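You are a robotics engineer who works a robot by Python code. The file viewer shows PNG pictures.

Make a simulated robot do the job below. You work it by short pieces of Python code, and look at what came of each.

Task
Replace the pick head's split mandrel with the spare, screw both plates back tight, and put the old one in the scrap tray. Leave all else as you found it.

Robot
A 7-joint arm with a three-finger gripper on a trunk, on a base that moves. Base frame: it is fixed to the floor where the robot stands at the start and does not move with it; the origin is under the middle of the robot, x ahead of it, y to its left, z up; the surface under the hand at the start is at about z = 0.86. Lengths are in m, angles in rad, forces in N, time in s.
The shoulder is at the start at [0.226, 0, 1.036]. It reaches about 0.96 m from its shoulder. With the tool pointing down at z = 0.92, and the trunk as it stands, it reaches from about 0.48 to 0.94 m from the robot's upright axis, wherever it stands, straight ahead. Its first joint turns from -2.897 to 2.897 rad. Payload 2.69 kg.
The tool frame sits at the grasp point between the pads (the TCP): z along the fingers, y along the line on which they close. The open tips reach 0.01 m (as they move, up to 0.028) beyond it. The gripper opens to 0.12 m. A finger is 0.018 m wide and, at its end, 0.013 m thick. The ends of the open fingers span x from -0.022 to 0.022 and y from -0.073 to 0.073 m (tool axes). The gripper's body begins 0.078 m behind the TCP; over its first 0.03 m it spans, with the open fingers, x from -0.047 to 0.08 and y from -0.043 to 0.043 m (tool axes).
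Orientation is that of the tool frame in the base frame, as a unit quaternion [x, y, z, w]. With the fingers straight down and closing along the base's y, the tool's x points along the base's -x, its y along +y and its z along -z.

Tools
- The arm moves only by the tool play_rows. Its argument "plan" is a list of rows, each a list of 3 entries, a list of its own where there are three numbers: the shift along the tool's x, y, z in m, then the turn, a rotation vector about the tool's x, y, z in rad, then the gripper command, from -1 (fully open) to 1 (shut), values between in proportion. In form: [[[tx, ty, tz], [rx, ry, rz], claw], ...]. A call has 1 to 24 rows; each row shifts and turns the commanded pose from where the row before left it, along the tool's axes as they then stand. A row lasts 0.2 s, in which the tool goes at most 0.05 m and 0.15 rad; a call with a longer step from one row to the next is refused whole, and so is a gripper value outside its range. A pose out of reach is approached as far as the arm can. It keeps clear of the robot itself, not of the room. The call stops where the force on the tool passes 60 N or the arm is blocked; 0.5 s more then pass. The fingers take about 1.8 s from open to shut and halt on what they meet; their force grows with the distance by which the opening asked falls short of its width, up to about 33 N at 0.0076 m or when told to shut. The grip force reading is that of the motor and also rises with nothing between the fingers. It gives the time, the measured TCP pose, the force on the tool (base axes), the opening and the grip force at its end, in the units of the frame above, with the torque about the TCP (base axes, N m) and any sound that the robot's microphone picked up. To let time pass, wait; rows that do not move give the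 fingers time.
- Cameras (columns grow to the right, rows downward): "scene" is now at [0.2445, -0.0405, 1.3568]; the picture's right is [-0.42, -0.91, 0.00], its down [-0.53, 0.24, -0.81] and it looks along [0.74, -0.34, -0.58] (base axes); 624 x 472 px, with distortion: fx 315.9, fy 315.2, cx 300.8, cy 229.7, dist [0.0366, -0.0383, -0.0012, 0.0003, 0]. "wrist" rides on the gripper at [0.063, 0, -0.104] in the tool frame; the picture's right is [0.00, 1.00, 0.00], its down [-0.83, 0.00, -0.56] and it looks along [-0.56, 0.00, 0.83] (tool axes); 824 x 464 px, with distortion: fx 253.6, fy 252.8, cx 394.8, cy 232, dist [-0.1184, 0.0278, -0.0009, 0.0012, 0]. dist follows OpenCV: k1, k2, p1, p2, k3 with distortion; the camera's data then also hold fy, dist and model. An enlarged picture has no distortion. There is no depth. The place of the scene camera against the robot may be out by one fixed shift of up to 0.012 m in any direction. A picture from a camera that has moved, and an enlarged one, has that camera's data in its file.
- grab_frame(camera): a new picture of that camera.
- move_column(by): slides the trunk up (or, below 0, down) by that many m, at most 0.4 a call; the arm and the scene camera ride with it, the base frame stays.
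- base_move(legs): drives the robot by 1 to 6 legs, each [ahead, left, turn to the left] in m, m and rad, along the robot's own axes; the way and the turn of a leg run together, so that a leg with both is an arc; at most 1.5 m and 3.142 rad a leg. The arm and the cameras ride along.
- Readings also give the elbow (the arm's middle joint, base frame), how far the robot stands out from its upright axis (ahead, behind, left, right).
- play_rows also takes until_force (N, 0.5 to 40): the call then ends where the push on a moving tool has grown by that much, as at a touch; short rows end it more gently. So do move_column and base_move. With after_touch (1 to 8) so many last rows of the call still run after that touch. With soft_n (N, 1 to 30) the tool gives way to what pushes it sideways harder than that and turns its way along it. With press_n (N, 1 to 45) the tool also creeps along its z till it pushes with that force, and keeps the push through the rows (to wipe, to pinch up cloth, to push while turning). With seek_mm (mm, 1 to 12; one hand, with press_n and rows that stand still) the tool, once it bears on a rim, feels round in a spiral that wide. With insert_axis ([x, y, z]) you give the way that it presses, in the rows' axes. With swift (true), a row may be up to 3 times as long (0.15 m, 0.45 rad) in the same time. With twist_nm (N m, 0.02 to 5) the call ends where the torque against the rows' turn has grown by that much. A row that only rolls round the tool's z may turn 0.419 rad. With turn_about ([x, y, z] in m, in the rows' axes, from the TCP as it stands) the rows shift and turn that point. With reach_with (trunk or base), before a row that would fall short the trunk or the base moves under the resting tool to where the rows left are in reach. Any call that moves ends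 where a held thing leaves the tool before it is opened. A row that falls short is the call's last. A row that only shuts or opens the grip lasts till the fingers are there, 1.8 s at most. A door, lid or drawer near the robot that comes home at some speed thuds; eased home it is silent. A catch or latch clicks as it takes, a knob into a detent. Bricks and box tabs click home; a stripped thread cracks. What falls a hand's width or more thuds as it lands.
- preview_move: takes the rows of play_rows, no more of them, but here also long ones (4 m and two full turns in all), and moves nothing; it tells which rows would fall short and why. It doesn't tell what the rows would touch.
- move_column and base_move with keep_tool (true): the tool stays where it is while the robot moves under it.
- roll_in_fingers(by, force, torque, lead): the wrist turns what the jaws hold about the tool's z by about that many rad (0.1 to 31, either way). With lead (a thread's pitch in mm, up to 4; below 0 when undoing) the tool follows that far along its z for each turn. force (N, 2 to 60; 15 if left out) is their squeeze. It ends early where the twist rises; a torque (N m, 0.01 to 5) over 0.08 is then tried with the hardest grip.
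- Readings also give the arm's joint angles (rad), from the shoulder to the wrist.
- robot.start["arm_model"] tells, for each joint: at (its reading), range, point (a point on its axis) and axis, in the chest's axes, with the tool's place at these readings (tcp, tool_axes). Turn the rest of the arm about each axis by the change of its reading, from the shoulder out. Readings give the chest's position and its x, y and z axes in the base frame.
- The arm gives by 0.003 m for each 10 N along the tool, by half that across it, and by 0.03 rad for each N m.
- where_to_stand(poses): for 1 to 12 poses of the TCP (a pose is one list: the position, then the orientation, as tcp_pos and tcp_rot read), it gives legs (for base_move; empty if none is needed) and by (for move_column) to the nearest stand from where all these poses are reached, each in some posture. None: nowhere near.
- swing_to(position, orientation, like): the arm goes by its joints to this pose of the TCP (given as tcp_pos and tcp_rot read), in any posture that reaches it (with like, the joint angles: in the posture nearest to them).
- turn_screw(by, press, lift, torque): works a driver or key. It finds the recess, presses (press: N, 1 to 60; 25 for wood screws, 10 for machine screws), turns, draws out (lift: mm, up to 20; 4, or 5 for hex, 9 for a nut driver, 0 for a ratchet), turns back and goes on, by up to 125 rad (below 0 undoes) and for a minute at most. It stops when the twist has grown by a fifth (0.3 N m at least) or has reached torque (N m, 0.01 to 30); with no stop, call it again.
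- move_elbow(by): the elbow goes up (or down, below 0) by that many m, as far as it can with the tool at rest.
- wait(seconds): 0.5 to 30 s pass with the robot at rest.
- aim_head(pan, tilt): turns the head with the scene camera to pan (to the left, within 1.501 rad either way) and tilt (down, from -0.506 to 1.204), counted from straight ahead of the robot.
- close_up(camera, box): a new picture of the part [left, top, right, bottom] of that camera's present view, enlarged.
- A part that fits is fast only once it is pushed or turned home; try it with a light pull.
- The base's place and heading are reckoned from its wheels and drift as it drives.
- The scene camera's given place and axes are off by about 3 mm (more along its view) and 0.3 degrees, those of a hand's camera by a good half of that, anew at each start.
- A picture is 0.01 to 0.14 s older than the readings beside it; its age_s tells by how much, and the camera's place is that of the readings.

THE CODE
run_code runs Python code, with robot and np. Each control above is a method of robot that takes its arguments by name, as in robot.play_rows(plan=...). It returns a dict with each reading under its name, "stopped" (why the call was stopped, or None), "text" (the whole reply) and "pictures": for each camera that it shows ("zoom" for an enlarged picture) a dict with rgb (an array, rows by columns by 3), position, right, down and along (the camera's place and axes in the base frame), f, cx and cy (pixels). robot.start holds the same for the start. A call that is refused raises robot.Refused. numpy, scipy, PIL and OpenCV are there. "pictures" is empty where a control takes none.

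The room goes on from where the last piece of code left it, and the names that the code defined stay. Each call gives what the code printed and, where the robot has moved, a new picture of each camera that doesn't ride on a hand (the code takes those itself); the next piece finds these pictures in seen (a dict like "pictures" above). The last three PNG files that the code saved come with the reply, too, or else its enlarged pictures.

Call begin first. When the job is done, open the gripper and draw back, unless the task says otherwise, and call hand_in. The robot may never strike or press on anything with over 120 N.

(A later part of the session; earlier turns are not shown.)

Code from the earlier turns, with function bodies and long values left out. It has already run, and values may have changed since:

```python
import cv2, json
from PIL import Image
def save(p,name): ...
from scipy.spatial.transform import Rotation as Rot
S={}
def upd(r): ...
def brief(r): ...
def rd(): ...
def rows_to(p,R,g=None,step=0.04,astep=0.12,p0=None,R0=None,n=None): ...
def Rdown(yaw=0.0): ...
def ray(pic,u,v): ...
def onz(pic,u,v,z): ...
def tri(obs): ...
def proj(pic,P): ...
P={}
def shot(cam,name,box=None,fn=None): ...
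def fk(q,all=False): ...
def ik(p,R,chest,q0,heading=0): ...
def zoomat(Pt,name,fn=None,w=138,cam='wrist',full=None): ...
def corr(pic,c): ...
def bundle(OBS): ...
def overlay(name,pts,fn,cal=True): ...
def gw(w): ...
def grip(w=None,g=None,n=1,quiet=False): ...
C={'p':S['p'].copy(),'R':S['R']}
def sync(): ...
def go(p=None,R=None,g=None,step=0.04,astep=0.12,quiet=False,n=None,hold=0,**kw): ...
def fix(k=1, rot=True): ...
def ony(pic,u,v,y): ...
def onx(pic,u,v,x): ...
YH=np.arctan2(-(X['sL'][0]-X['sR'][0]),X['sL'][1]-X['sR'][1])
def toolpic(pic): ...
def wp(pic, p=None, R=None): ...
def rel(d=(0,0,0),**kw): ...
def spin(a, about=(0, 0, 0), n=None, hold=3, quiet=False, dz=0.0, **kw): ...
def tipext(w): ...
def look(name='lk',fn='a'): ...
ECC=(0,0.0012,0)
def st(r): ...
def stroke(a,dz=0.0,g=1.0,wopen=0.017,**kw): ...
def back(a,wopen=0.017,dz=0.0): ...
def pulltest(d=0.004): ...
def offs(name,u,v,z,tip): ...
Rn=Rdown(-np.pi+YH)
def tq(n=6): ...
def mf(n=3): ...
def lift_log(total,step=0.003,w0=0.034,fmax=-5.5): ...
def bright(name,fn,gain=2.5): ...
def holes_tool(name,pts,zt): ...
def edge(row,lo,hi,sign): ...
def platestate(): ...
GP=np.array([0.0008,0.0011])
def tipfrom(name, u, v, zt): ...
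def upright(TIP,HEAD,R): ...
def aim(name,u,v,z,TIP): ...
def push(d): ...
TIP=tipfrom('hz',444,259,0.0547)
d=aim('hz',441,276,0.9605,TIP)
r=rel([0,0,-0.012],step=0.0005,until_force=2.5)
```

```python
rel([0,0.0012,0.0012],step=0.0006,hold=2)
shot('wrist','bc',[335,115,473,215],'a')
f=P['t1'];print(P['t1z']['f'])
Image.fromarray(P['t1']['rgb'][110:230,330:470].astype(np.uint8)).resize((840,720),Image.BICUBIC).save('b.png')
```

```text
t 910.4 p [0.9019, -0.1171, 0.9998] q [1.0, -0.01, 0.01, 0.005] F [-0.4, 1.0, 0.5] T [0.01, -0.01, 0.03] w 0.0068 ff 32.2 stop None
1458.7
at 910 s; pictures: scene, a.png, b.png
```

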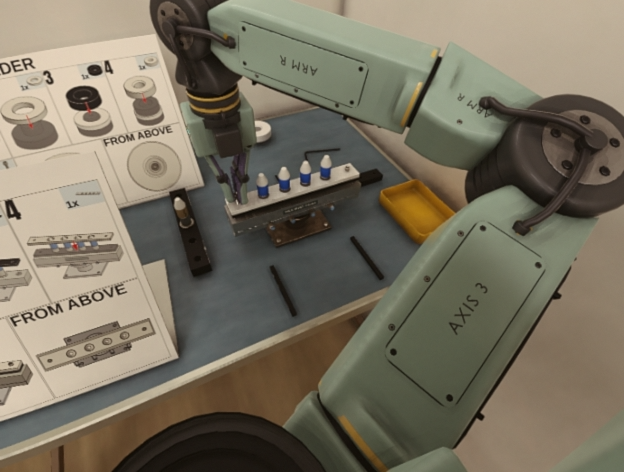

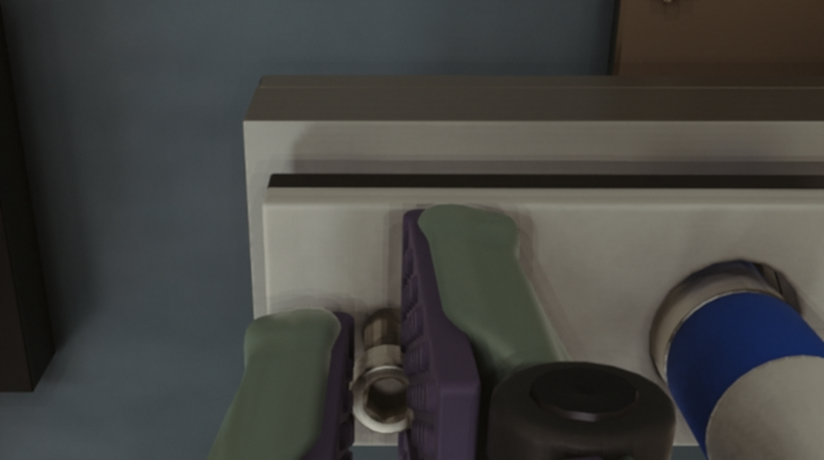

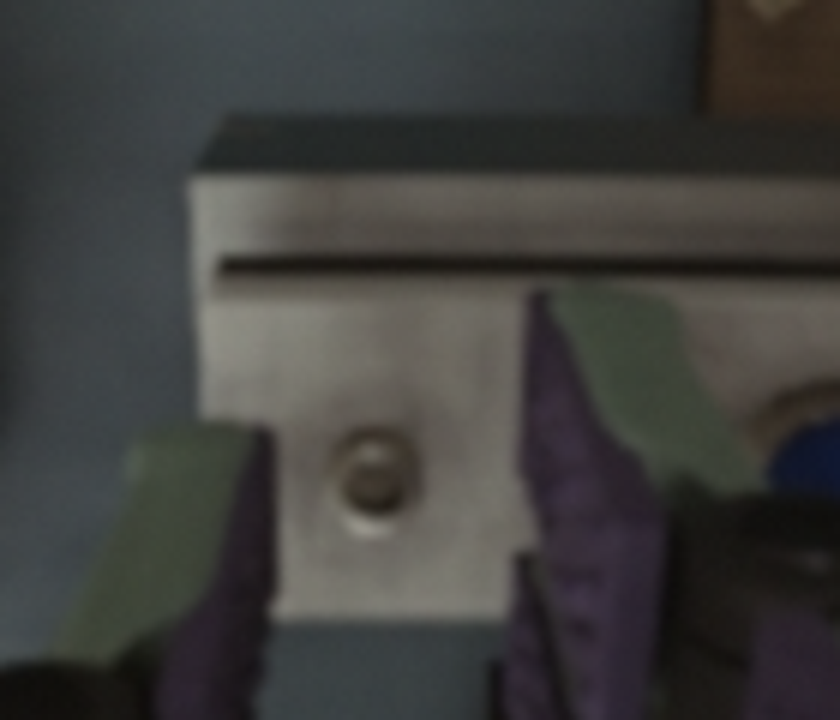

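```python
p1=np.array([0.9035,-0.1212,0.9999]);R1=Rn*Rot.from_rotvec([0.006,0,0.0036])
c0=onz(wp(P['t1'],p1,R1),361.4,139.0,0.940);s0=onz(wp(P['t1z'],p1,R1),405,255,0.9662);print(c0,s0,s0-c0)
c=onz(wp(P['bc']),243,121,0.940);th=c+Rot.from_euler('z',YH).apply([-0.025,-0.020,0]);t=S['p']+S['R'].apply(TIP)
print('corner',c,'thread(ref)',c+s0-c0,'thread(nominal)',th,'tip',t)
print('plate corner',onz(wp(P['bc']),263,205,0.9605)-c,'old',onz(wp(P['t1z'],p1,R1),238,66,0.9605)-c0)
```

```text
[ 0.9286 -0.0992  0.94  ] [ 0.9029 -0.1187  0.9662] [-0.0257 -0.0195  0.0262]
corner [ 0.9276 -0.0992  0.94  ] thread(ref) [ 0.9019 -0.1187  0.9662] thread(nominal) [ 0.9022 -0.1187  0.94  ] tip [ 0.9028 -0.1185  0.9451]
plate corner [-0.006  -0.0039  0.0205] old [-0.0076 -0.0033  0.0205]
at 910 s; pictures: none, as the robot has not moved
```

```python
def corner_auto(name='bc'):
    p=shot('wrist',name,[335,115,473,215],'a');g=p['rgb'].astype(float).mean(2)
    v=edge(g[:,265:285].mean(1),85,165,1);u=edge(g[int(v)+8:int(v)+14].mean(0),205,265,1)-0.6
    c=onz(wp(p),u,v,0.940);th=c+[-0.0255,-0.0195,0];t=S['p']+S['R'].apply(TIP);print('uv',u,v,'thread-tip',th-t,'tip z',t[2]);return th-t
for i in range(4):
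    e=corner_auto()
    if np.hypot(e[0],e[1])<0.0003: break
    rel([e[0]*0.8,e[1]*0.8,0],hold=2,quiet=True)
r=rel([0,0,-0.012],step=0.0005,until_force=2.5);print(mf());corner_auto()
shot('scene','b',[217,185,257,215])
```

```text
uv 242.45866965620328 120.36315510852303 thread-tip [-0.0006 -0.0001 -0.0051] tip z 0.9451177124089525
uv 244.56425992779785 114.23240223463687 thread-tip [ 0.0001 -0.0004 -0.0057] tip z 0.9457177124089524
uv 234.74627329192546 117.71774101540217 thread-tip [-0.0003  0.001  -0.0055] tip z 0.9455177124089524
uv 244.99893048128342 112.0688097489232 thread-tip [ 0.0006 -0.0006 -0.0049] tip z 0.9449177124089525
t 918.3 p [0.9017, -0.1176, 0.9907] q [1.0, -0.01, 0.009, 0.005] F [0.1, -0.9, 0.0] T [-0.01, 0.03, 0.01] w 0.0063 ff 32.3 stop stopped in row 23: the force on the tool changed by as much as was asked; the commanded pose now lies on the row's line, as far along as the tool got
[ 0.16 -0.07 -1.61]
uv 238.08274734260016 133.66045921066555 thread-tip [-0.0003 -0.0003  0.004 ] tip z 0.9360160819863834
at 919 s; pictures: scene, a.png, b.png
```

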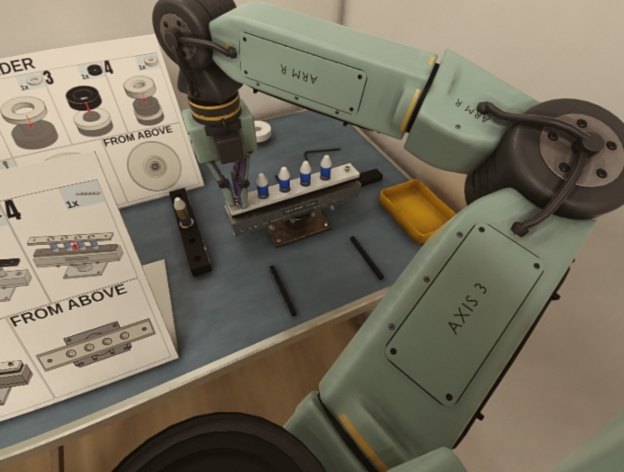

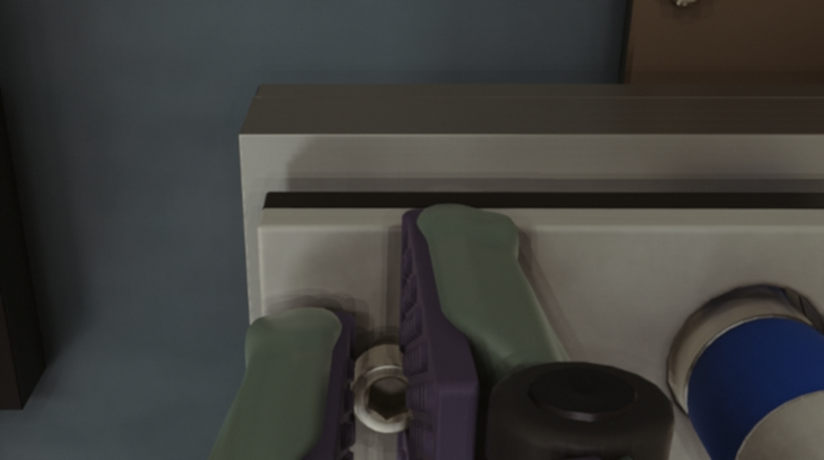

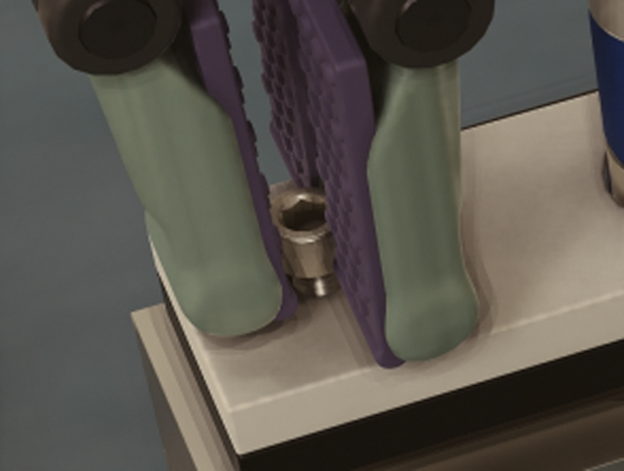

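```python
grip(0.018,n=2)
rel([0,0,0.002],hold=1,quiet=True)
go([0.9022,-0.1176,0.9905],Rn,hold=2)
look('lk','a')
spin(-1.57,about=ECC,n=11,hold=0,quiet=True)
for i in range(4):
    r=grip(g=1.0,n=2,quiet=True);s0=st(r)
    if i<2: r=push(0.0012);s0+=' pushed '+st(r)
    r=spin(3.14,about=ECC,n=22,hold=0,dz=0.0005,quiet=True,twist_nm=0.15);print(s0,'| turned',st(r),r['stopped'] or '')
    if r['stopped']: break
    if i==1: pulltest()
    back(-3.14,dz=-0.0003-(0.0012 if i<2 else 0))
if not r['stopped']: spin(1.57,about=ECC,n=11,hold=0)
look('lk','b');shot('scene','c',[217,185,257,215]);print(S['r']['elbow'])
```

```text
t 920.0 p [0.902, -0.1186, 0.9912] q [1.0, -0.009, 0.011, 0.001] F [0.4, -0.2, 0.2] T [0.02, -0.03, 0.0] w 0.018 ff 0.0 stop None
t 921.2 p [0.9008, -0.1173, 0.9914] q [1.0, -0.009, 0.004, -0.003] F [-0.8, -0.4, 1.1] T [0.04, 0.03, -0.03] w 0.018 ff 0.0 stop None
z 0.9910 F [-2.1, -0.2, 0.5] Tz -0.02 w 0.0071 pushed z 0.9910 F [-1.2, -0.2, 2.5] Tz 0.02 w 0.0071 | turned z 0.9899 F [0.4, -0.9, -0.2] Tz 0.02 w 0.0064 
z 0.9927 F [-2.8, -2.7, 1.4] Tz -0.01 w 0.0053 pushed z 0.9927 F [-1.5, -2.9, 5.5] Tz 0.03 w 0.0053 | turned z 0.9913 F [2.3, -2.3, 3.7] Tz -0.02 w 0.0053 
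  pull: dz 0.0000 F [1.5, -2.84, -6.7]
z 0.9928 F [-4.3, -3.7, -0.1] Tz -0.01 w 0.0051 | turned z 0.9921 F [0.3, -0.4, -0.8] Tz 0.01 w 0.0051 
z 0.9954 F [-0.3, 0.8, 3.0] Tz 0.00 w 0.0001 | turned z 0.9946 F [-0.9, -0.3, 0.5] Tz 0.03 w 0.0001 stopped in row 7: the held thing left the tool; the commanded pose is now the measured one
[0.6008, -0.3144, 1.1812]
at 965 s; pictures: scene, a.png, b.png, c.png
```

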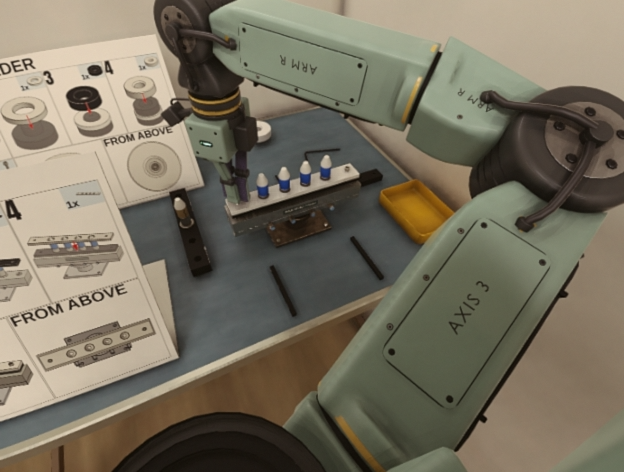

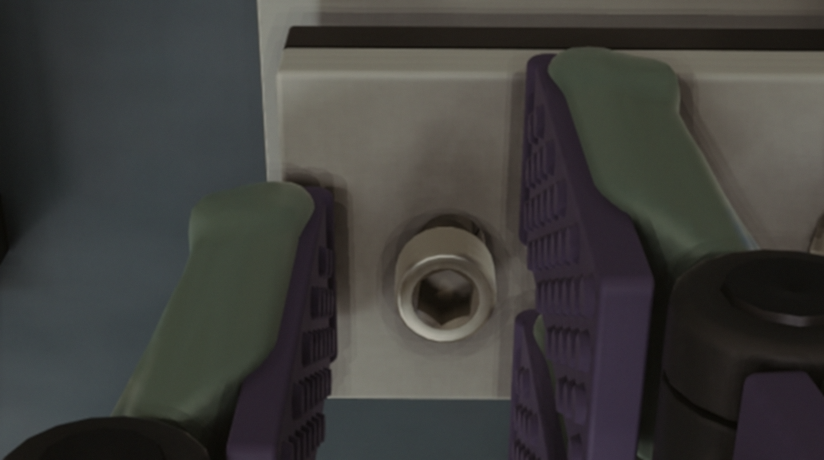

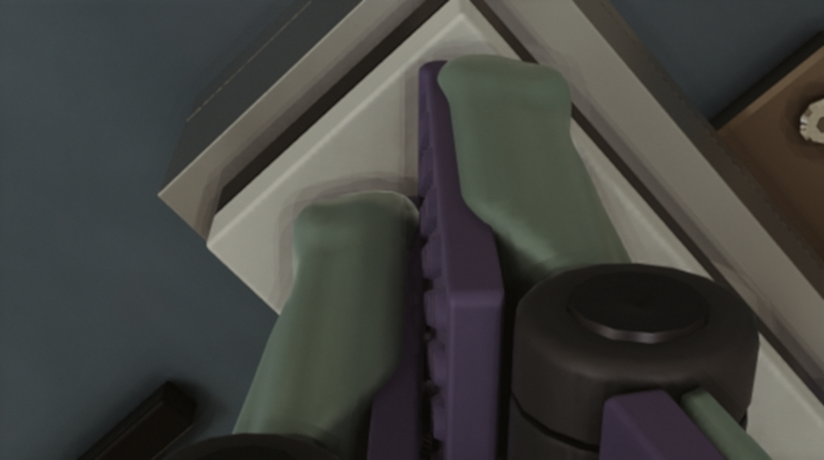

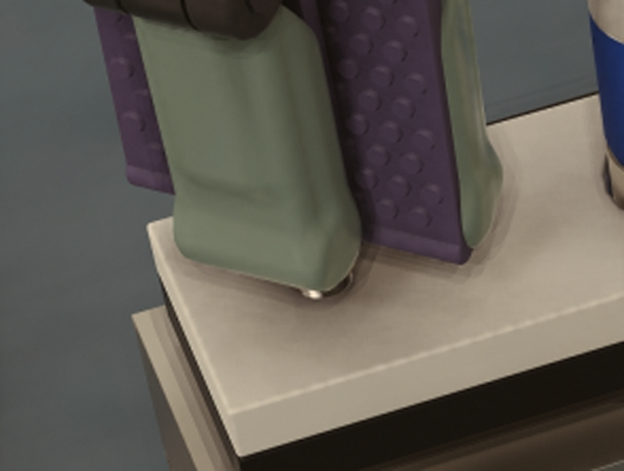

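```python
def settle(p,R,tol=0.0007,k=3):
    go(p,R,quiet=True,hold=1)
    for i in range(k):
        e=np.array(p)-S['p']
        if np.abs(e).max()<tol: break
        e=np.where(np.abs(e)>0.0004,e,0)*0.8
        er=(S['R'].inv()*R).as_rotvec();er=er*0.8 if np.linalg.norm(er)>0.008 else er*0
        upd(robot.play_rows(plan=[[[float(x) for x in R.inv().apply(e)],[float(x) for x in er],S['g']],[[0,0,0],[0,0,0],S['g']]]))
def at_screw(xy,ang,z):
    R=Rn*Rot.from_rotvec([0,0,ang]);p=np.array([xy[0],xy[1],z])-R.apply(ECC);settle(p,R)
def run_down(xy,n,z=0.9888,tw=0.1,a0=-1.57,a=3.14):
    for i in range(n):
        grip(0.017,quiet=True)
        cur=(Rn.inv()*C['R']).as_rotvec()[2]
        spin(a0-cur,about=ECC,n=max(1,int(np.ceil(abs(a0-cur)/0.148))),hold=0,quiet=True)
        at_screw(xy,a0,z)
        r=grip(g=1.0,n=2,quiet=True);s0=st(r)
        if r['width']<0.003: print('missed',s0);return r
        r=spin(a,about=ECC,n=22,hold=0,dz=0.0004,quiet=True,twist_nm=tw);print(s0,'| turned',st(r),'ang %.2f'%(Rn.inv()*S['R']).as_rotvec()[2],r['stopped'] or '')
        if r['stopped']: return r
    return r
SLxy=(0.9026,-0.1188);SRxy=(0.8993,-0.3347)
r=run_down(SLxy,5)
grip(0.017,quiet=True);at_screw(SLxy,0,0.990)
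look('lk','b');shot('scene','c',[217,185,257,215]);print(S['r']['elbow'])
```

```text
z 0.9889 F [-1.7, -1.7, -0.7] Tz 0.04 w 0.0069 | turned z 0.9879 F [2.3, -1.1, -0.1] Tz -0.01 w 0.0064 ang 1.58 
z 0.9884 F [0.7, -0.3, -0.2] Tz -0.03 w 0.0065 | turned z 0.9885 F [2.8, -2.5, 0.9] Tz -0.01 w 0.0050 ang 1.58 
z 0.9880 F [-1.9, -2.5, -0.3] Tz -0.01 w 0.0061 | turned z 0.9880 F [1.4, -3.6, -0.5] Tz 0.02 w 0.0055 ang 1.58 
z 0.9898 F [1.3, 2.4, -0.2] Tz 0.01 w 0.0053 | turned z 0.9899 F [2.6, 2.6, 0.2] Tz -0.03 w 0.0053 ang 1.57 
z 0.9888 F [0.4, -3.4, 0.1] Tz -0.01 w 0.0052 | turned z 0.9887 F [5.6, -1.7, -0.5] Tz -0.01 w 0.0052 ang 1.58 
[0.6151, -0.3243, 1.143]
at 1039 s; pictures: scene, b.png, c.png
```

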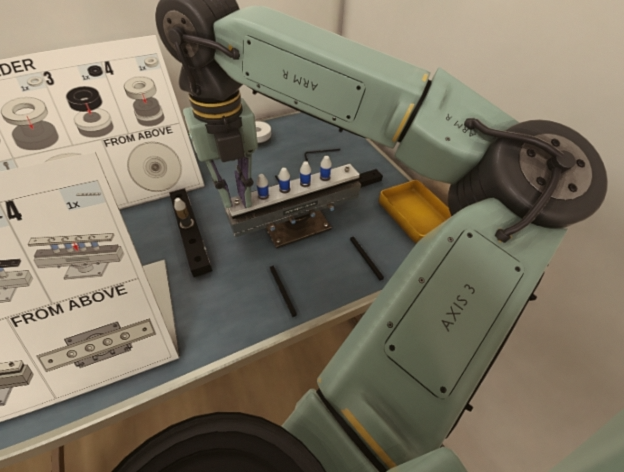

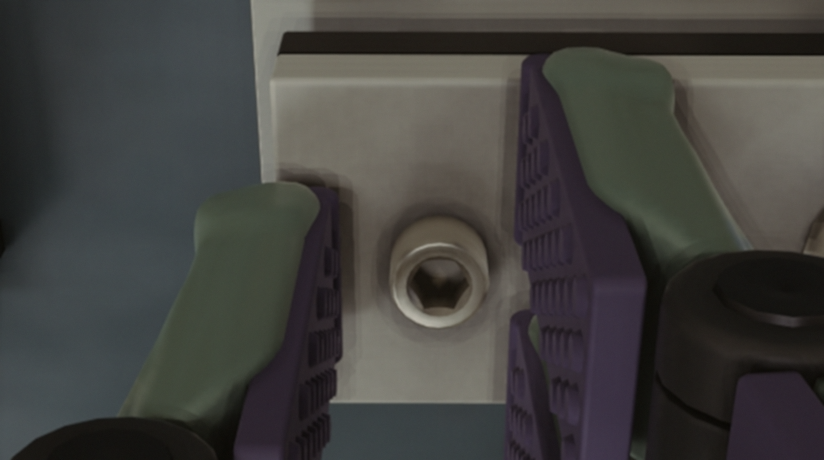

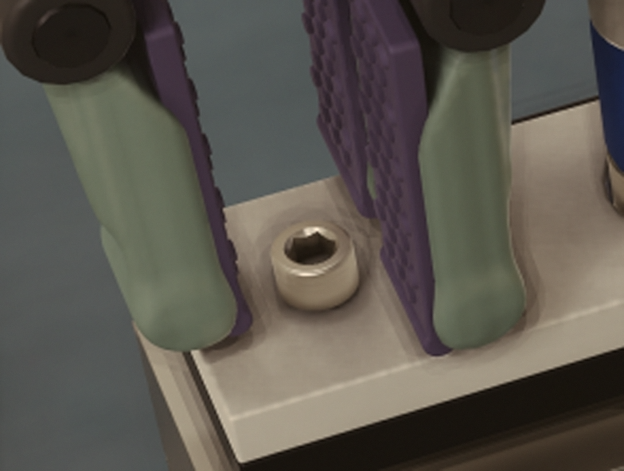

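```python
r=run_down(SLxy,4,z=0.9882)
print(r['text'])
print(tq(4))
look('lk','b');shot('scene','c',[217,185,257,215])
```

```text
z 0.9906 F [-2.1, 0.6, 0.1] Tz -0.01 w 0.0052 | turned z 0.9889 F [-0.6, -0.4, -3.5] Tz -0.02 w 0.0052 ang 1.57 
z 0.9884 F [-1.0, -1.0, -0.1] Tz 0.01 w 0.0053 | turned z 0.9896 F [0.4, 1.0, -0.8] Tz -0.02 w 0.0053 ang 1.46 stopped in row 22: the torque grew by the amount asked; the commanded pose is now the measured one
time_s: 1064.3
tcp_pos: [0.9051, -0.1188, 0.9896]
tcp_rot: [0.74, -0.673, 0.002, -0.003]
contact_force: [0.4, 1.0, -0.8]
wrist_torque: [0.03, -0.03, -0.02]
width: 0.0053
finger_force: 31.5
joint angles: [1.354, 1.953, -1.319, 1.946, -1.126, 1.642, 2.14]
elbow: [0.602, -0.3136, 1.1808]
joints allow a turn about the tool's z of: [0.349, -5.236]
trunk travel left (down, up): [-0.616, -0.002]
robot x, y, heading: [0.2691, -0.0024, 0.005]
stands out: [0.684, 0.306, 0.306, 0.392]
chest position: [0.395, 0.0, 1.0387]
chest axes: [[1.0, 0.0048, -0.0001], [-0.0048, 1.0, -0.0001], [0.0001, 0.0001, 1.0]]
head pan, tilt: [-0.452, 0.848]
stopped in row 22: the torque grew by the amount asked; the commanded pose is now the measured one
(array([ -1.625,   1.2  , -13.95 ]), array([-0.0075,  0.    ,  0.0125]))
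at 1066 s; pictures: scene, b.png, c.png
```

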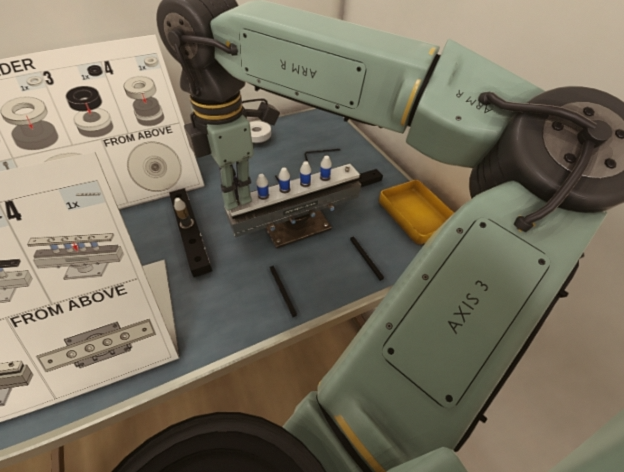

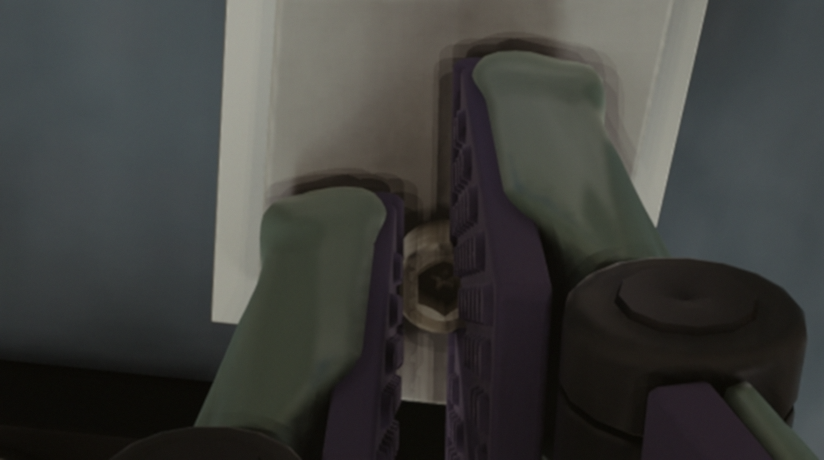

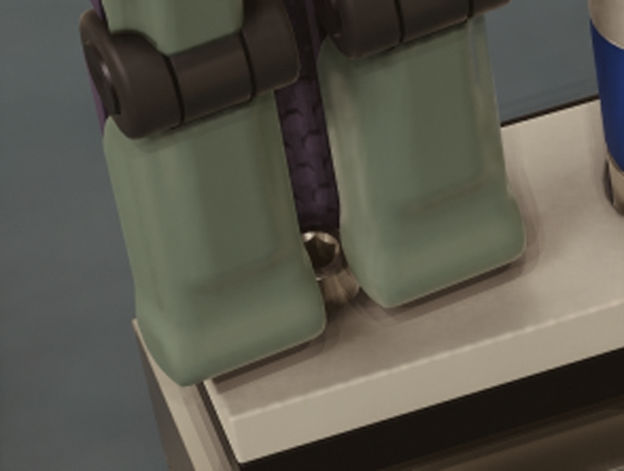

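```python
grip(0.017);sync()
rel([0,0,0.004],quiet=True)
at_screw(SLxy,0,0.994);look('Lseat','a')
rel([0,0,0.06],step=0.02)
go([SRxy[0],SRxy[1]+0.0012,1.055],Rn,step=0.03)
at_screw(SRxy,0,0.998)
r=run_down(SRxy,8,z=0.9885)
grip(0.017);sync();rel([0,0,0.003],quiet=True)
at_screw(SRxy,0,0.992)
look('Rseat','b');shot('scene','c',[330,155,370,185]);print(S['r']['elbow'])
```

```text
t 1067.0 p [0.9036, -0.1184, 0.9888] q [0.741, -0.672, 0.002, -0.004] F [0.0, 0.1, 0.0] T [0.02, 0.01, 0.0] w 0.0169 ff 0.2 stop None
t 1074.2 p [0.9032, -0.1189, 1.0553] q [1.0, -0.01, 0.001, -0.001] F [0.1, 0.3, 0.5] T [0.03, -0.02, -0.01] w 0.0169 ff 0.0 stop None
t 1076.3 p [0.8977, -0.3341, 1.0556] q [1.0, -0.01, 0.0, 0.0] F [0.7, 1.8, -0.4] T [0.0, 0.03, 0.01] w 0.0169 ff 0.0 stop None
z 0.9875 F [-1.8, -1.0, -0.2] Tz 0.01 w 0.0071 | turned z 0.9875 F [-3.3, -1.4, 0.6] Tz 0.00 w 0.0061 ang 1.58 
z 0.9874 F [-5.7, 0.7, 0.0] Tz -0.02 w 0.0059 | turned z 0.9879 F [-4.3, -1.8, 0.6] Tz -0.04 w 0.0055 ang 1.58 
z 0.9883 F [-0.3, -1.1, 0.0] Tz 0.00 w 0.0075 | turned z 0.9875 F [0.2, 2.8, -0.6] Tz 0.00 w 0.0066 ang 1.58 
z 0.9872 F [-14.8, 1.9, 0.5] Tz 0.04 w 0.0060 | turned z 0.9878 F [-15.0, 3.0, 0.1] Tz 0.00 w 0.0056 ang 1.57 
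z 0.9882 F [-1.0, -0.5, -1.0] Tz 0.02 w 0.0081 | turned z 0.9879 F [2.4, -1.5, -0.1] Tz 0.02 w 0.0057 ang 1.58 
z 0.9896 F [-9.8, -2.7, -3.4] Tz -0.04 w 0.0072 | turned z 0.9871 F [-6.8, -3.8, -2.2] Tz 0.01 w 0.0056 ang 1.57 
z 0.9872 F [-15.6, -5.3, -4.0] Tz -0.01 w 0.0067 | turned z 0.9888 F [-14.1, -5.5, -2.1] Tz 0.00 w 0.0058 ang 1.58 
z 0.9866 F [0.6, 0.9, 3.9] Tz -0.01 w 0.0069 | turned z 0.9866 F [0.9, 0.7, 1.1] Tz -0.03 w 0.0062 ang -1.02 stopped in row 5: the torque grew by the amount asked; the commanded pose is now the measured one
t 1178.5 p [0.8987, -0.3343, 0.9882] q [0.878, 0.478, 0.0, 0.002] F [0.6, -0.2, 3.0] T [0.0, 0.04, 0.01] w 0.0167 ff 0.0 stop None
[0.5433, -0.3287, 1.1801]
at 1183 s; pictures: scene, a.png, b.png, c.png
```

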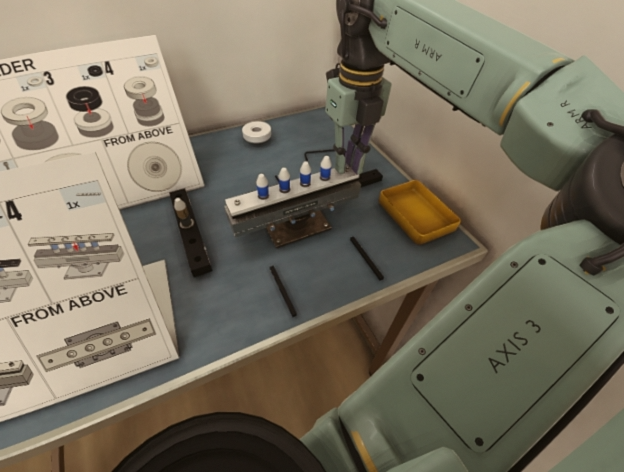

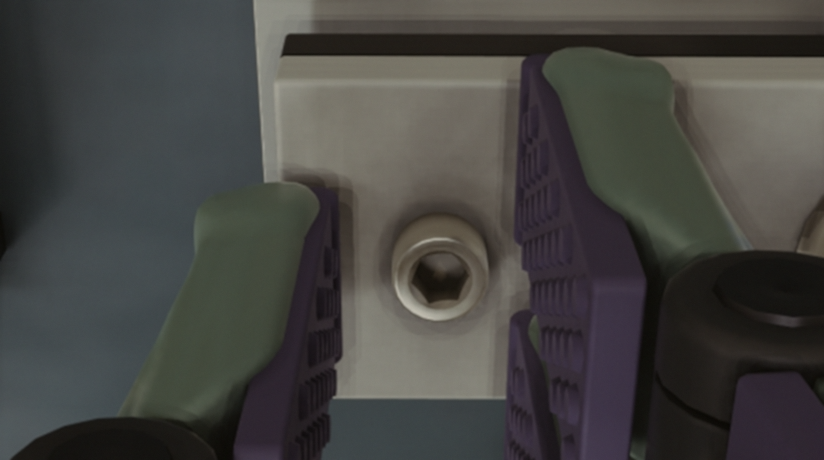

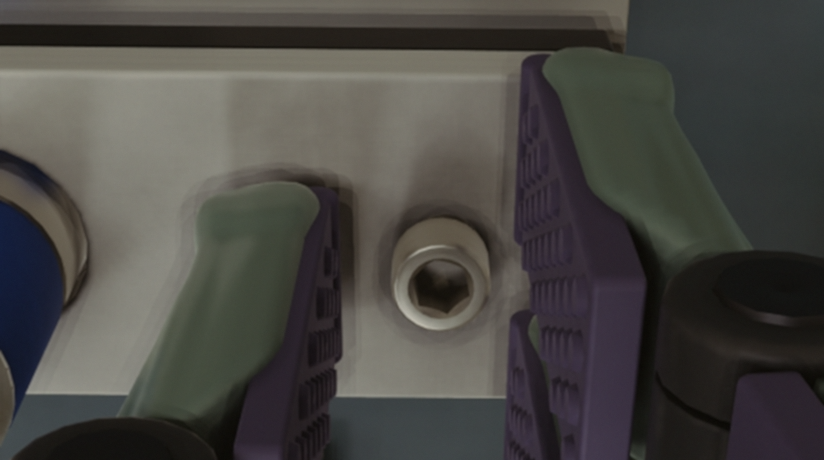

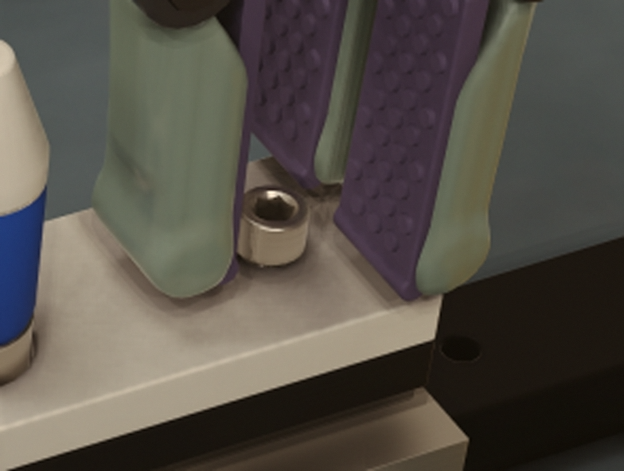

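```python
rel([0,0,0.04],step=0.02)
grip(0.1,quiet=True)
go([1.02,-0.335,1.02],Rn)
go([1.02,-0.335,0.95],Rn,hold=2)
f=shot('wrist','w12');zoomat([0.899,-0.335,0.963],'Rside','a',full=f,w=70)
shot('scene','b',[330,155,370,185])
```

```text
t 1183.9 p [0.8992, -0.3327, 1.0327] q [1.0, -0.006, 0.002, -0.003] F [-0.2, 0.5, -0.3] T [0.04, -0.01, -0.02] w 0.0167 ff 0.1 stop None
t 1186.7 p [1.0184, -0.3365, 1.02] q [1.0, -0.007, 0.0, -0.003] F [-0.4, -0.5, 0.3] T [0.0, -0.02, 0.01] w 0.1005 ff 0.0 stop None
t 1187.7 p [1.0191, -0.3344, 0.949] q [1.0, -0.006, 0.0, -0.003] F [-0.1, 0.9, 0.3] T [-0.02, -0.02, 0.02] w 0.1005 ff 0.0 stop None
at 1188 s; pictures: scene, w12.png, a.png, b.png
```

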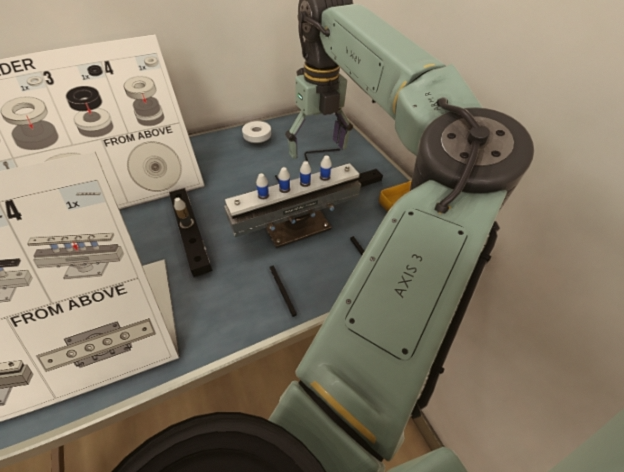

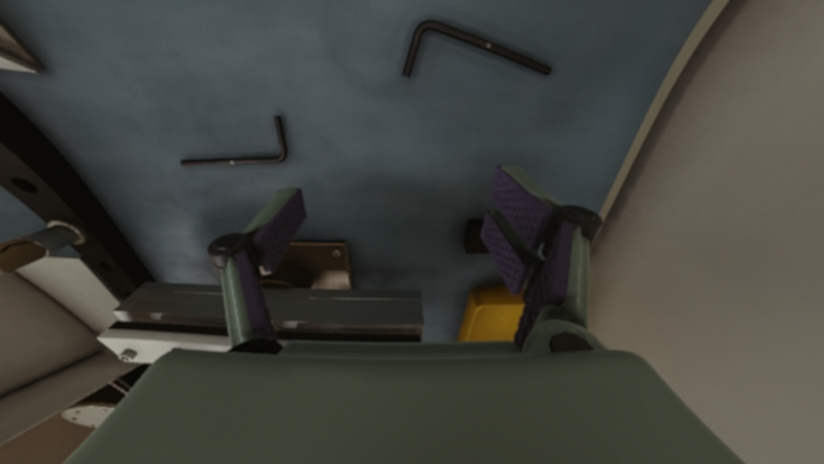

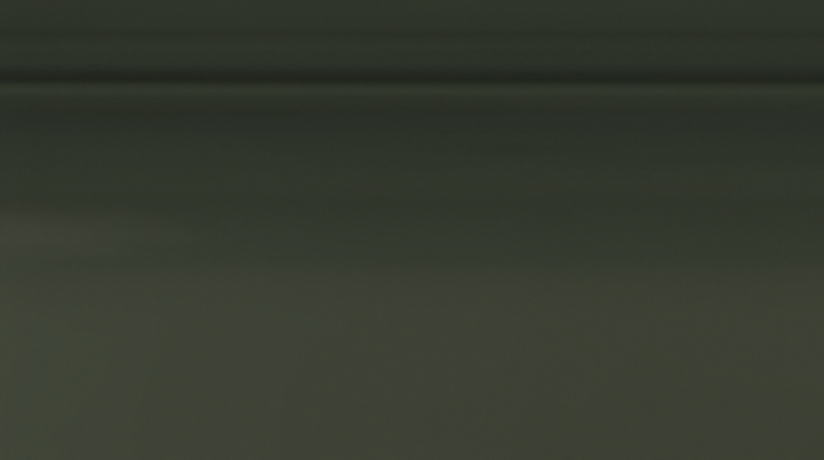

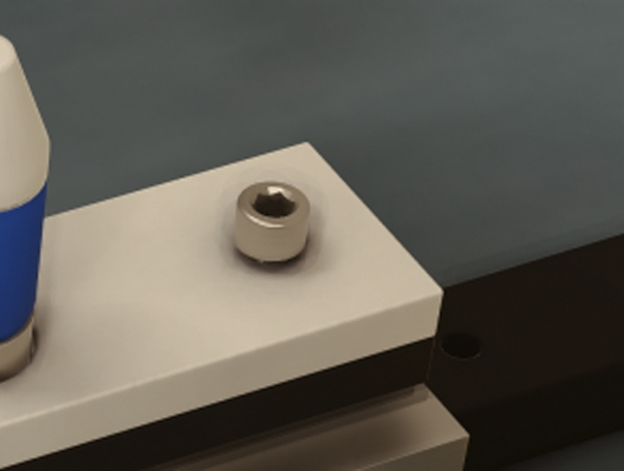

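```python
Rt=Rot.from_euler('y',np.radians(38))*Rn
print(Rt.apply([0,0,1]))
print(robot.preview_move(plan=rows_to([0.985,-0.335,0.97],Rt,p0=C['p'],R0=C['R']))['text'])
go([1.0,-0.335,0.99],Rn,quiet=True)
go([0.985,-0.335,0.97],Rt,hold=2);print(S['r']['elbow'],S['r']['joint angles'])
f=shot('wrist','w12');zoomat([0.899,-0.335,0.963],'Rside','a',full=f,w=70);zoomat([0.9026,-0.119,0.963],'Lside','b',full=f,w=70)
```

```text
[-0.6157 -0.     -0.788 ]
would fall short: row 6 (row 6: joint 3, 6 at its end (1 is at the shoulder); short by 0.006 m and 0.105 rad; no clear posture reaches the last pose from here; it does with the base 0.1 m ahead and 0.0 to the left; it does with the tool turned by [0.0, -0.524, 0.0] rad about the base axes; with reach_with the robot looks for a place from which the rows are in reach)
['out of reach, approached as far as the arm can: row 6 (row 6: joint 3, 6 at its end (1 is at the shoulder); short by 0.003 m and 0.105 rad)']
t 1190.3 p [0.9886, -0.3328, 0.9745] q [0.965, -0.006, -0.26, 0.001] F [-0.2, 0.1, -0.3] T [-0.01, -0.03, 0.0] w 0.1005 ff 0.1 stop None
[0.7771, -0.1909, 1.1647] [0.667, 2.011, -2.55, 0.574, -0.724, 2.014, -0.38]
at 1190 s; pictures: scene, w12.png, a.png, b.png
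```

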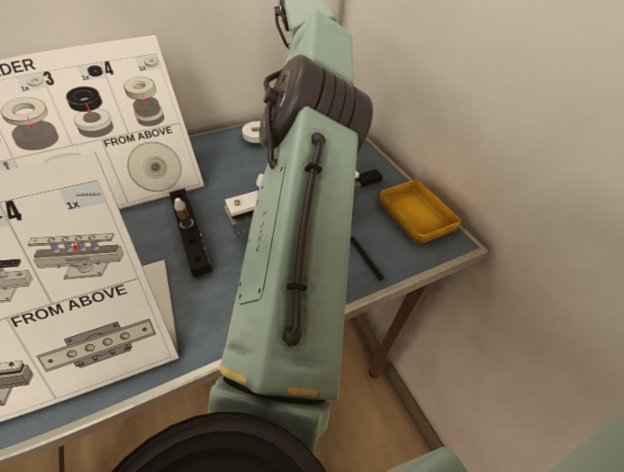

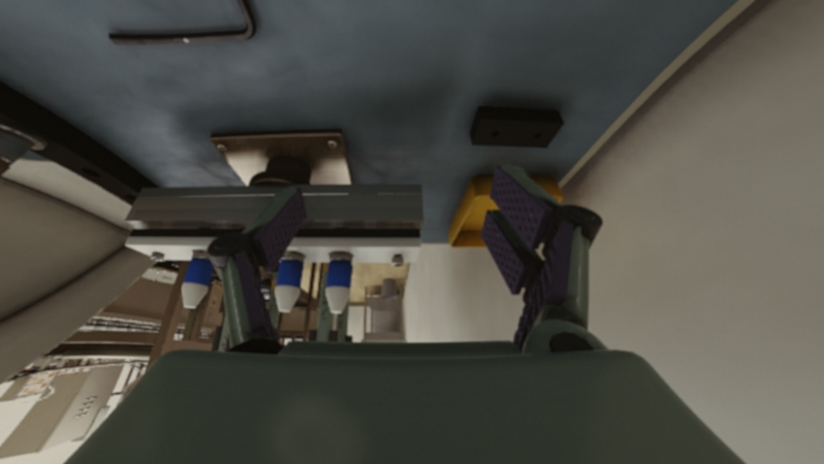

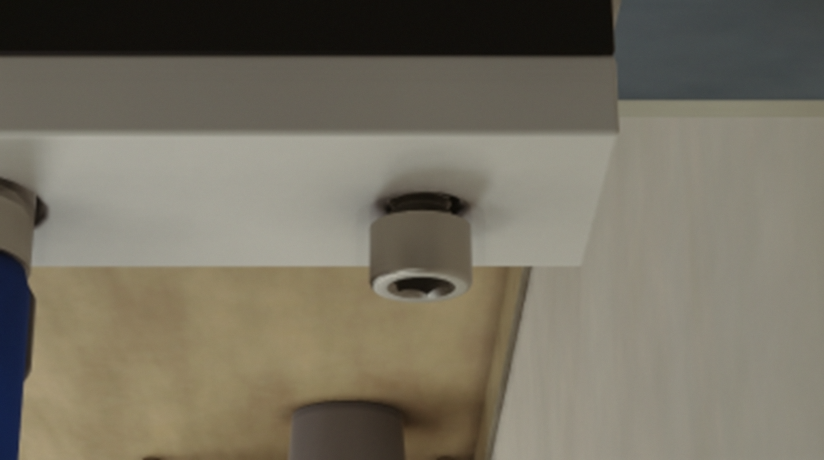

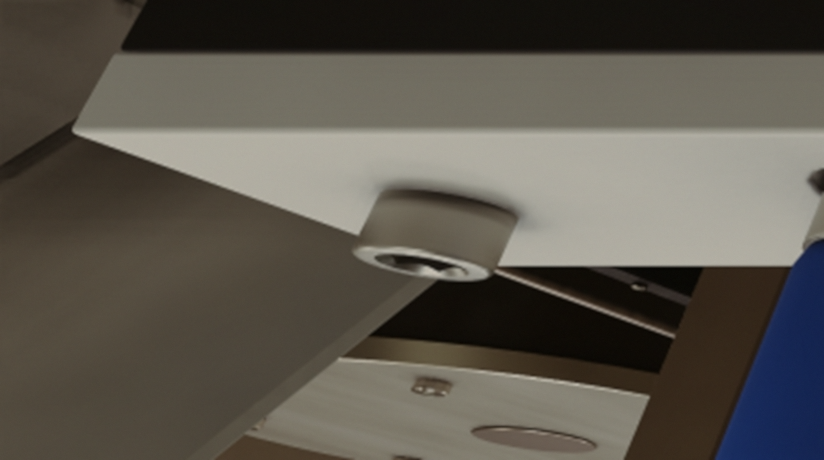

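```python
_upd=upd
def upd(r):
    for l in r.get('text','').split('\n'):
        if any(w in l.lower() for w in('sound','heard','click','crack','thud')): print('!!',l)
    return _upd(r)
go([1.0,-0.335,1.0],Rn);print(S['r']['elbow'],S['r']['joint angles'])
grip(0.022,quiet=True)
go([0.99,-0.335,1.04],Rn,quiet=True)
go([SRxy[0],SRxy[1]+0.0012,1.04],Rn);print(S['r']['elbow'],S['r']['joint angles'])
go([SRxy[0],SRxy[1]+0.0012,0.997],Rn,step=0.01,hold=2)
look('lk','a');shot('scene','b',[330,155,370,185])
```

```text
t 1191.7 p [0.9976, -0.3374, 0.9979] q [1.0, -0.009, -0.003, 0.003] F [0.4, 0.3, -0.6] T [0.03, 0.03, -0.01] w 0.1005 ff 0.0 stop None
[0.6439, -0.2693, 1.2279] [1.178, 2.161, -1.911, 1.183, -0.908, 1.529, -0.094]
t 1195.7 p [0.8978, -0.3351, 1.0393] q [1.0, -0.007, 0.0, 0.004] F [0.0, -0.1, 0.7] T [0.0, -0.03, 0.05] w 0.0217 ff 0.1 stop None
[0.5489, -0.3247, 1.1819] [1.518, 1.962, -1.36, 1.503, -1.194, 1.791, 0.089]
t 1197.2 p [0.8978, -0.3351, 0.995] q [1.0, -0.008, -0.002, 0.002] F [0.7, -0.2, 0.1] T [-0.02, -0.01, 0.0] w 0.0217 ff 0.1 stop None
at 1197 s; pictures: scene, a.png, b.png
```

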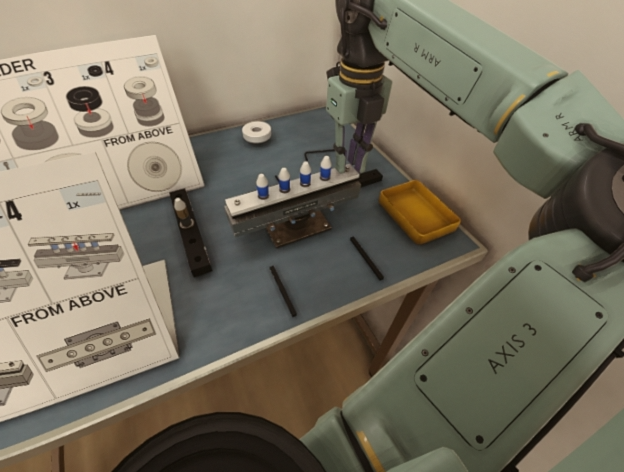

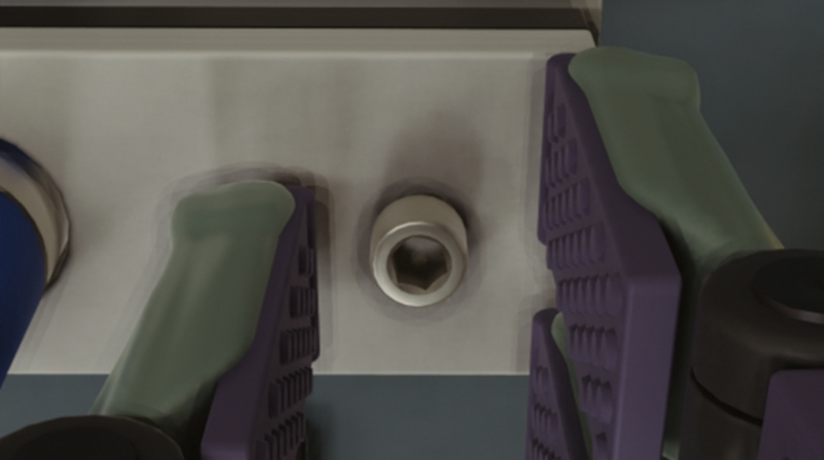

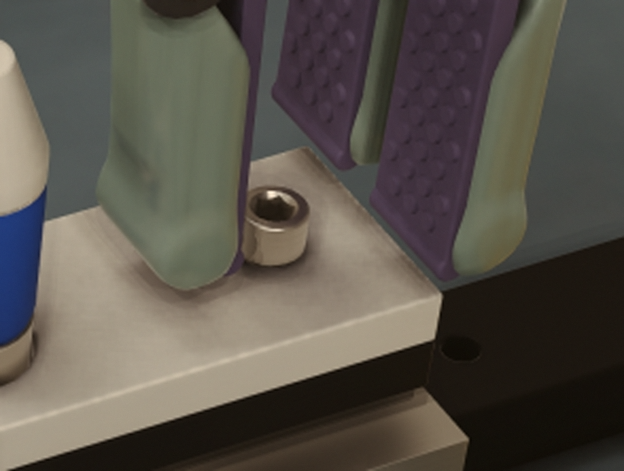

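```python
d=offs('lk',419,264,0.9685,GP)
rel(d+[0,0,0.9895-S['p'][2]],hold=2)
spin(-1.57,about=ECC,n=11,hold=1)
tiles=[]
def tile(): 
    p=shot('wrist','tl',[375,175,425,225],'tmp');im=p['rgb'].astype(np.uint8);h=im.shape[0];c=im.shape[1]//2
    tiles.append(cv2.resize(np.clip(im[:,c-h//2:c+h//2]*1.6,0,255).astype(np.uint8),(300,300)))
tile()
grip(g=1.0,n=2);tile()
for i in range(6):
    r=spin(0.5,about=ECC,n=5,hold=0,dz=0.00008,twist_nm=0.15);tile()
    if r['stopped']: break
while len(tiles)<8: tiles.append(tiles[-1]*0)
Image.fromarray(np.vstack([np.hstack(tiles[:4]),np.hstack(tiles[4:8])])).save('a.png')
grip(0.022)
spin(-(Rn.inv()*C['R']).as_rotvec()[2],about=ECC,n=11,hold=1)
shot('scene','b',[330,155,370,185])
```

```text
target in tool [ 0.0018 -0.0009  0.0265] move [ 0.001   0.0019 -0.    ] world [ 0.8995 -0.3344  0.9685]
t 1198.0 p [0.8984, -0.3335, 0.9901] q [1.0, -0.008, -0.002, 0.002] F [0.0, -0.3, -0.1] T [0.0, -0.01, -0.02] w 0.0217 ff 0.0 stop None
t 1200.7 p [0.899, -0.3355, 0.9909] q [0.712, 0.702, -0.003, 0.0] F [-0.2, -0.3, 0.7] T [0.0, 0.02, 0.02] w 0.0217 ff 0.0 stop None
t 1201.9 p [0.8976, -0.3346, 0.9898] q [0.712, 0.702, -0.003, 0.0] F [-2.5, 0.5, 0.5] T [0.04, 0.01, -0.02] w 0.0051 ff 31.7 stop None
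t 1203.3 p [0.8981, -0.3346, 0.9905] q [0.864, 0.503, -0.003, 0.002] F [-0.6, -1.3, 2.8] T [0.0, 0.01, 0.02] w 0.0051 ff 31.7 stop None
t 1204.7 p [0.8973, -0.334, 0.9894] q [0.962, 0.272, -0.002, 0.003] F [-0.2, -4.4, 2.8] T [-0.09, 0.04, 0.03] w 0.0051 ff 31.8 stop None
t 1206.0 p [0.8993, -0.3337, 0.9898] q [1.0, 0.026, -0.003, 0.002] F [0.7, -0.1, 0.0] T [0.04, 0.03, -0.02] w 0.0051 ff 31.7 stop None
t 1207.3 p [0.9001, -0.3331, 0.9905] q [0.975, -0.222, -0.002, 0.003] F [0.5, 0.0, -0.1] T [-0.01, -0.07, -0.02] w 0.0051 ff 31.9 stop None
t 1208.6 p [0.9009, -0.3343, 0.9895] q [0.89, -0.456, -0.001, 0.003] F [3.4, -1.9, 0.3] T [0.06, -0.01, -0.01] w 0.0051 ff 31.3 stop None
t 1210.0 p [0.8999, -0.3342, 0.9919] q [0.748, -0.664, 0.001, 0.003] F [3.1, -1.3, 0.4] T [-0.02, 0.0, 0.01] w 0.0051 ff 31.5 stop None
t 1210.7 p [0.8995, -0.3319, 0.9908] q [0.751, -0.66, 0.001, 0.003] F [0.3, -0.6, 0.1] T [-0.01, 0.01, 0.0] w 0.0221 ff 0.0 stop None
t 1213.3 p [0.9005, -0.3332, 0.9895] q [1.0, -0.008, 0.0, 0.002] F [0.1, 0.4, 0.6] T [0.01, -0.02, 0.0] w 0.0221 ff 0.1 stop None
at 1213 s; pictures: scene, tmp.png, a.png, b.png
```

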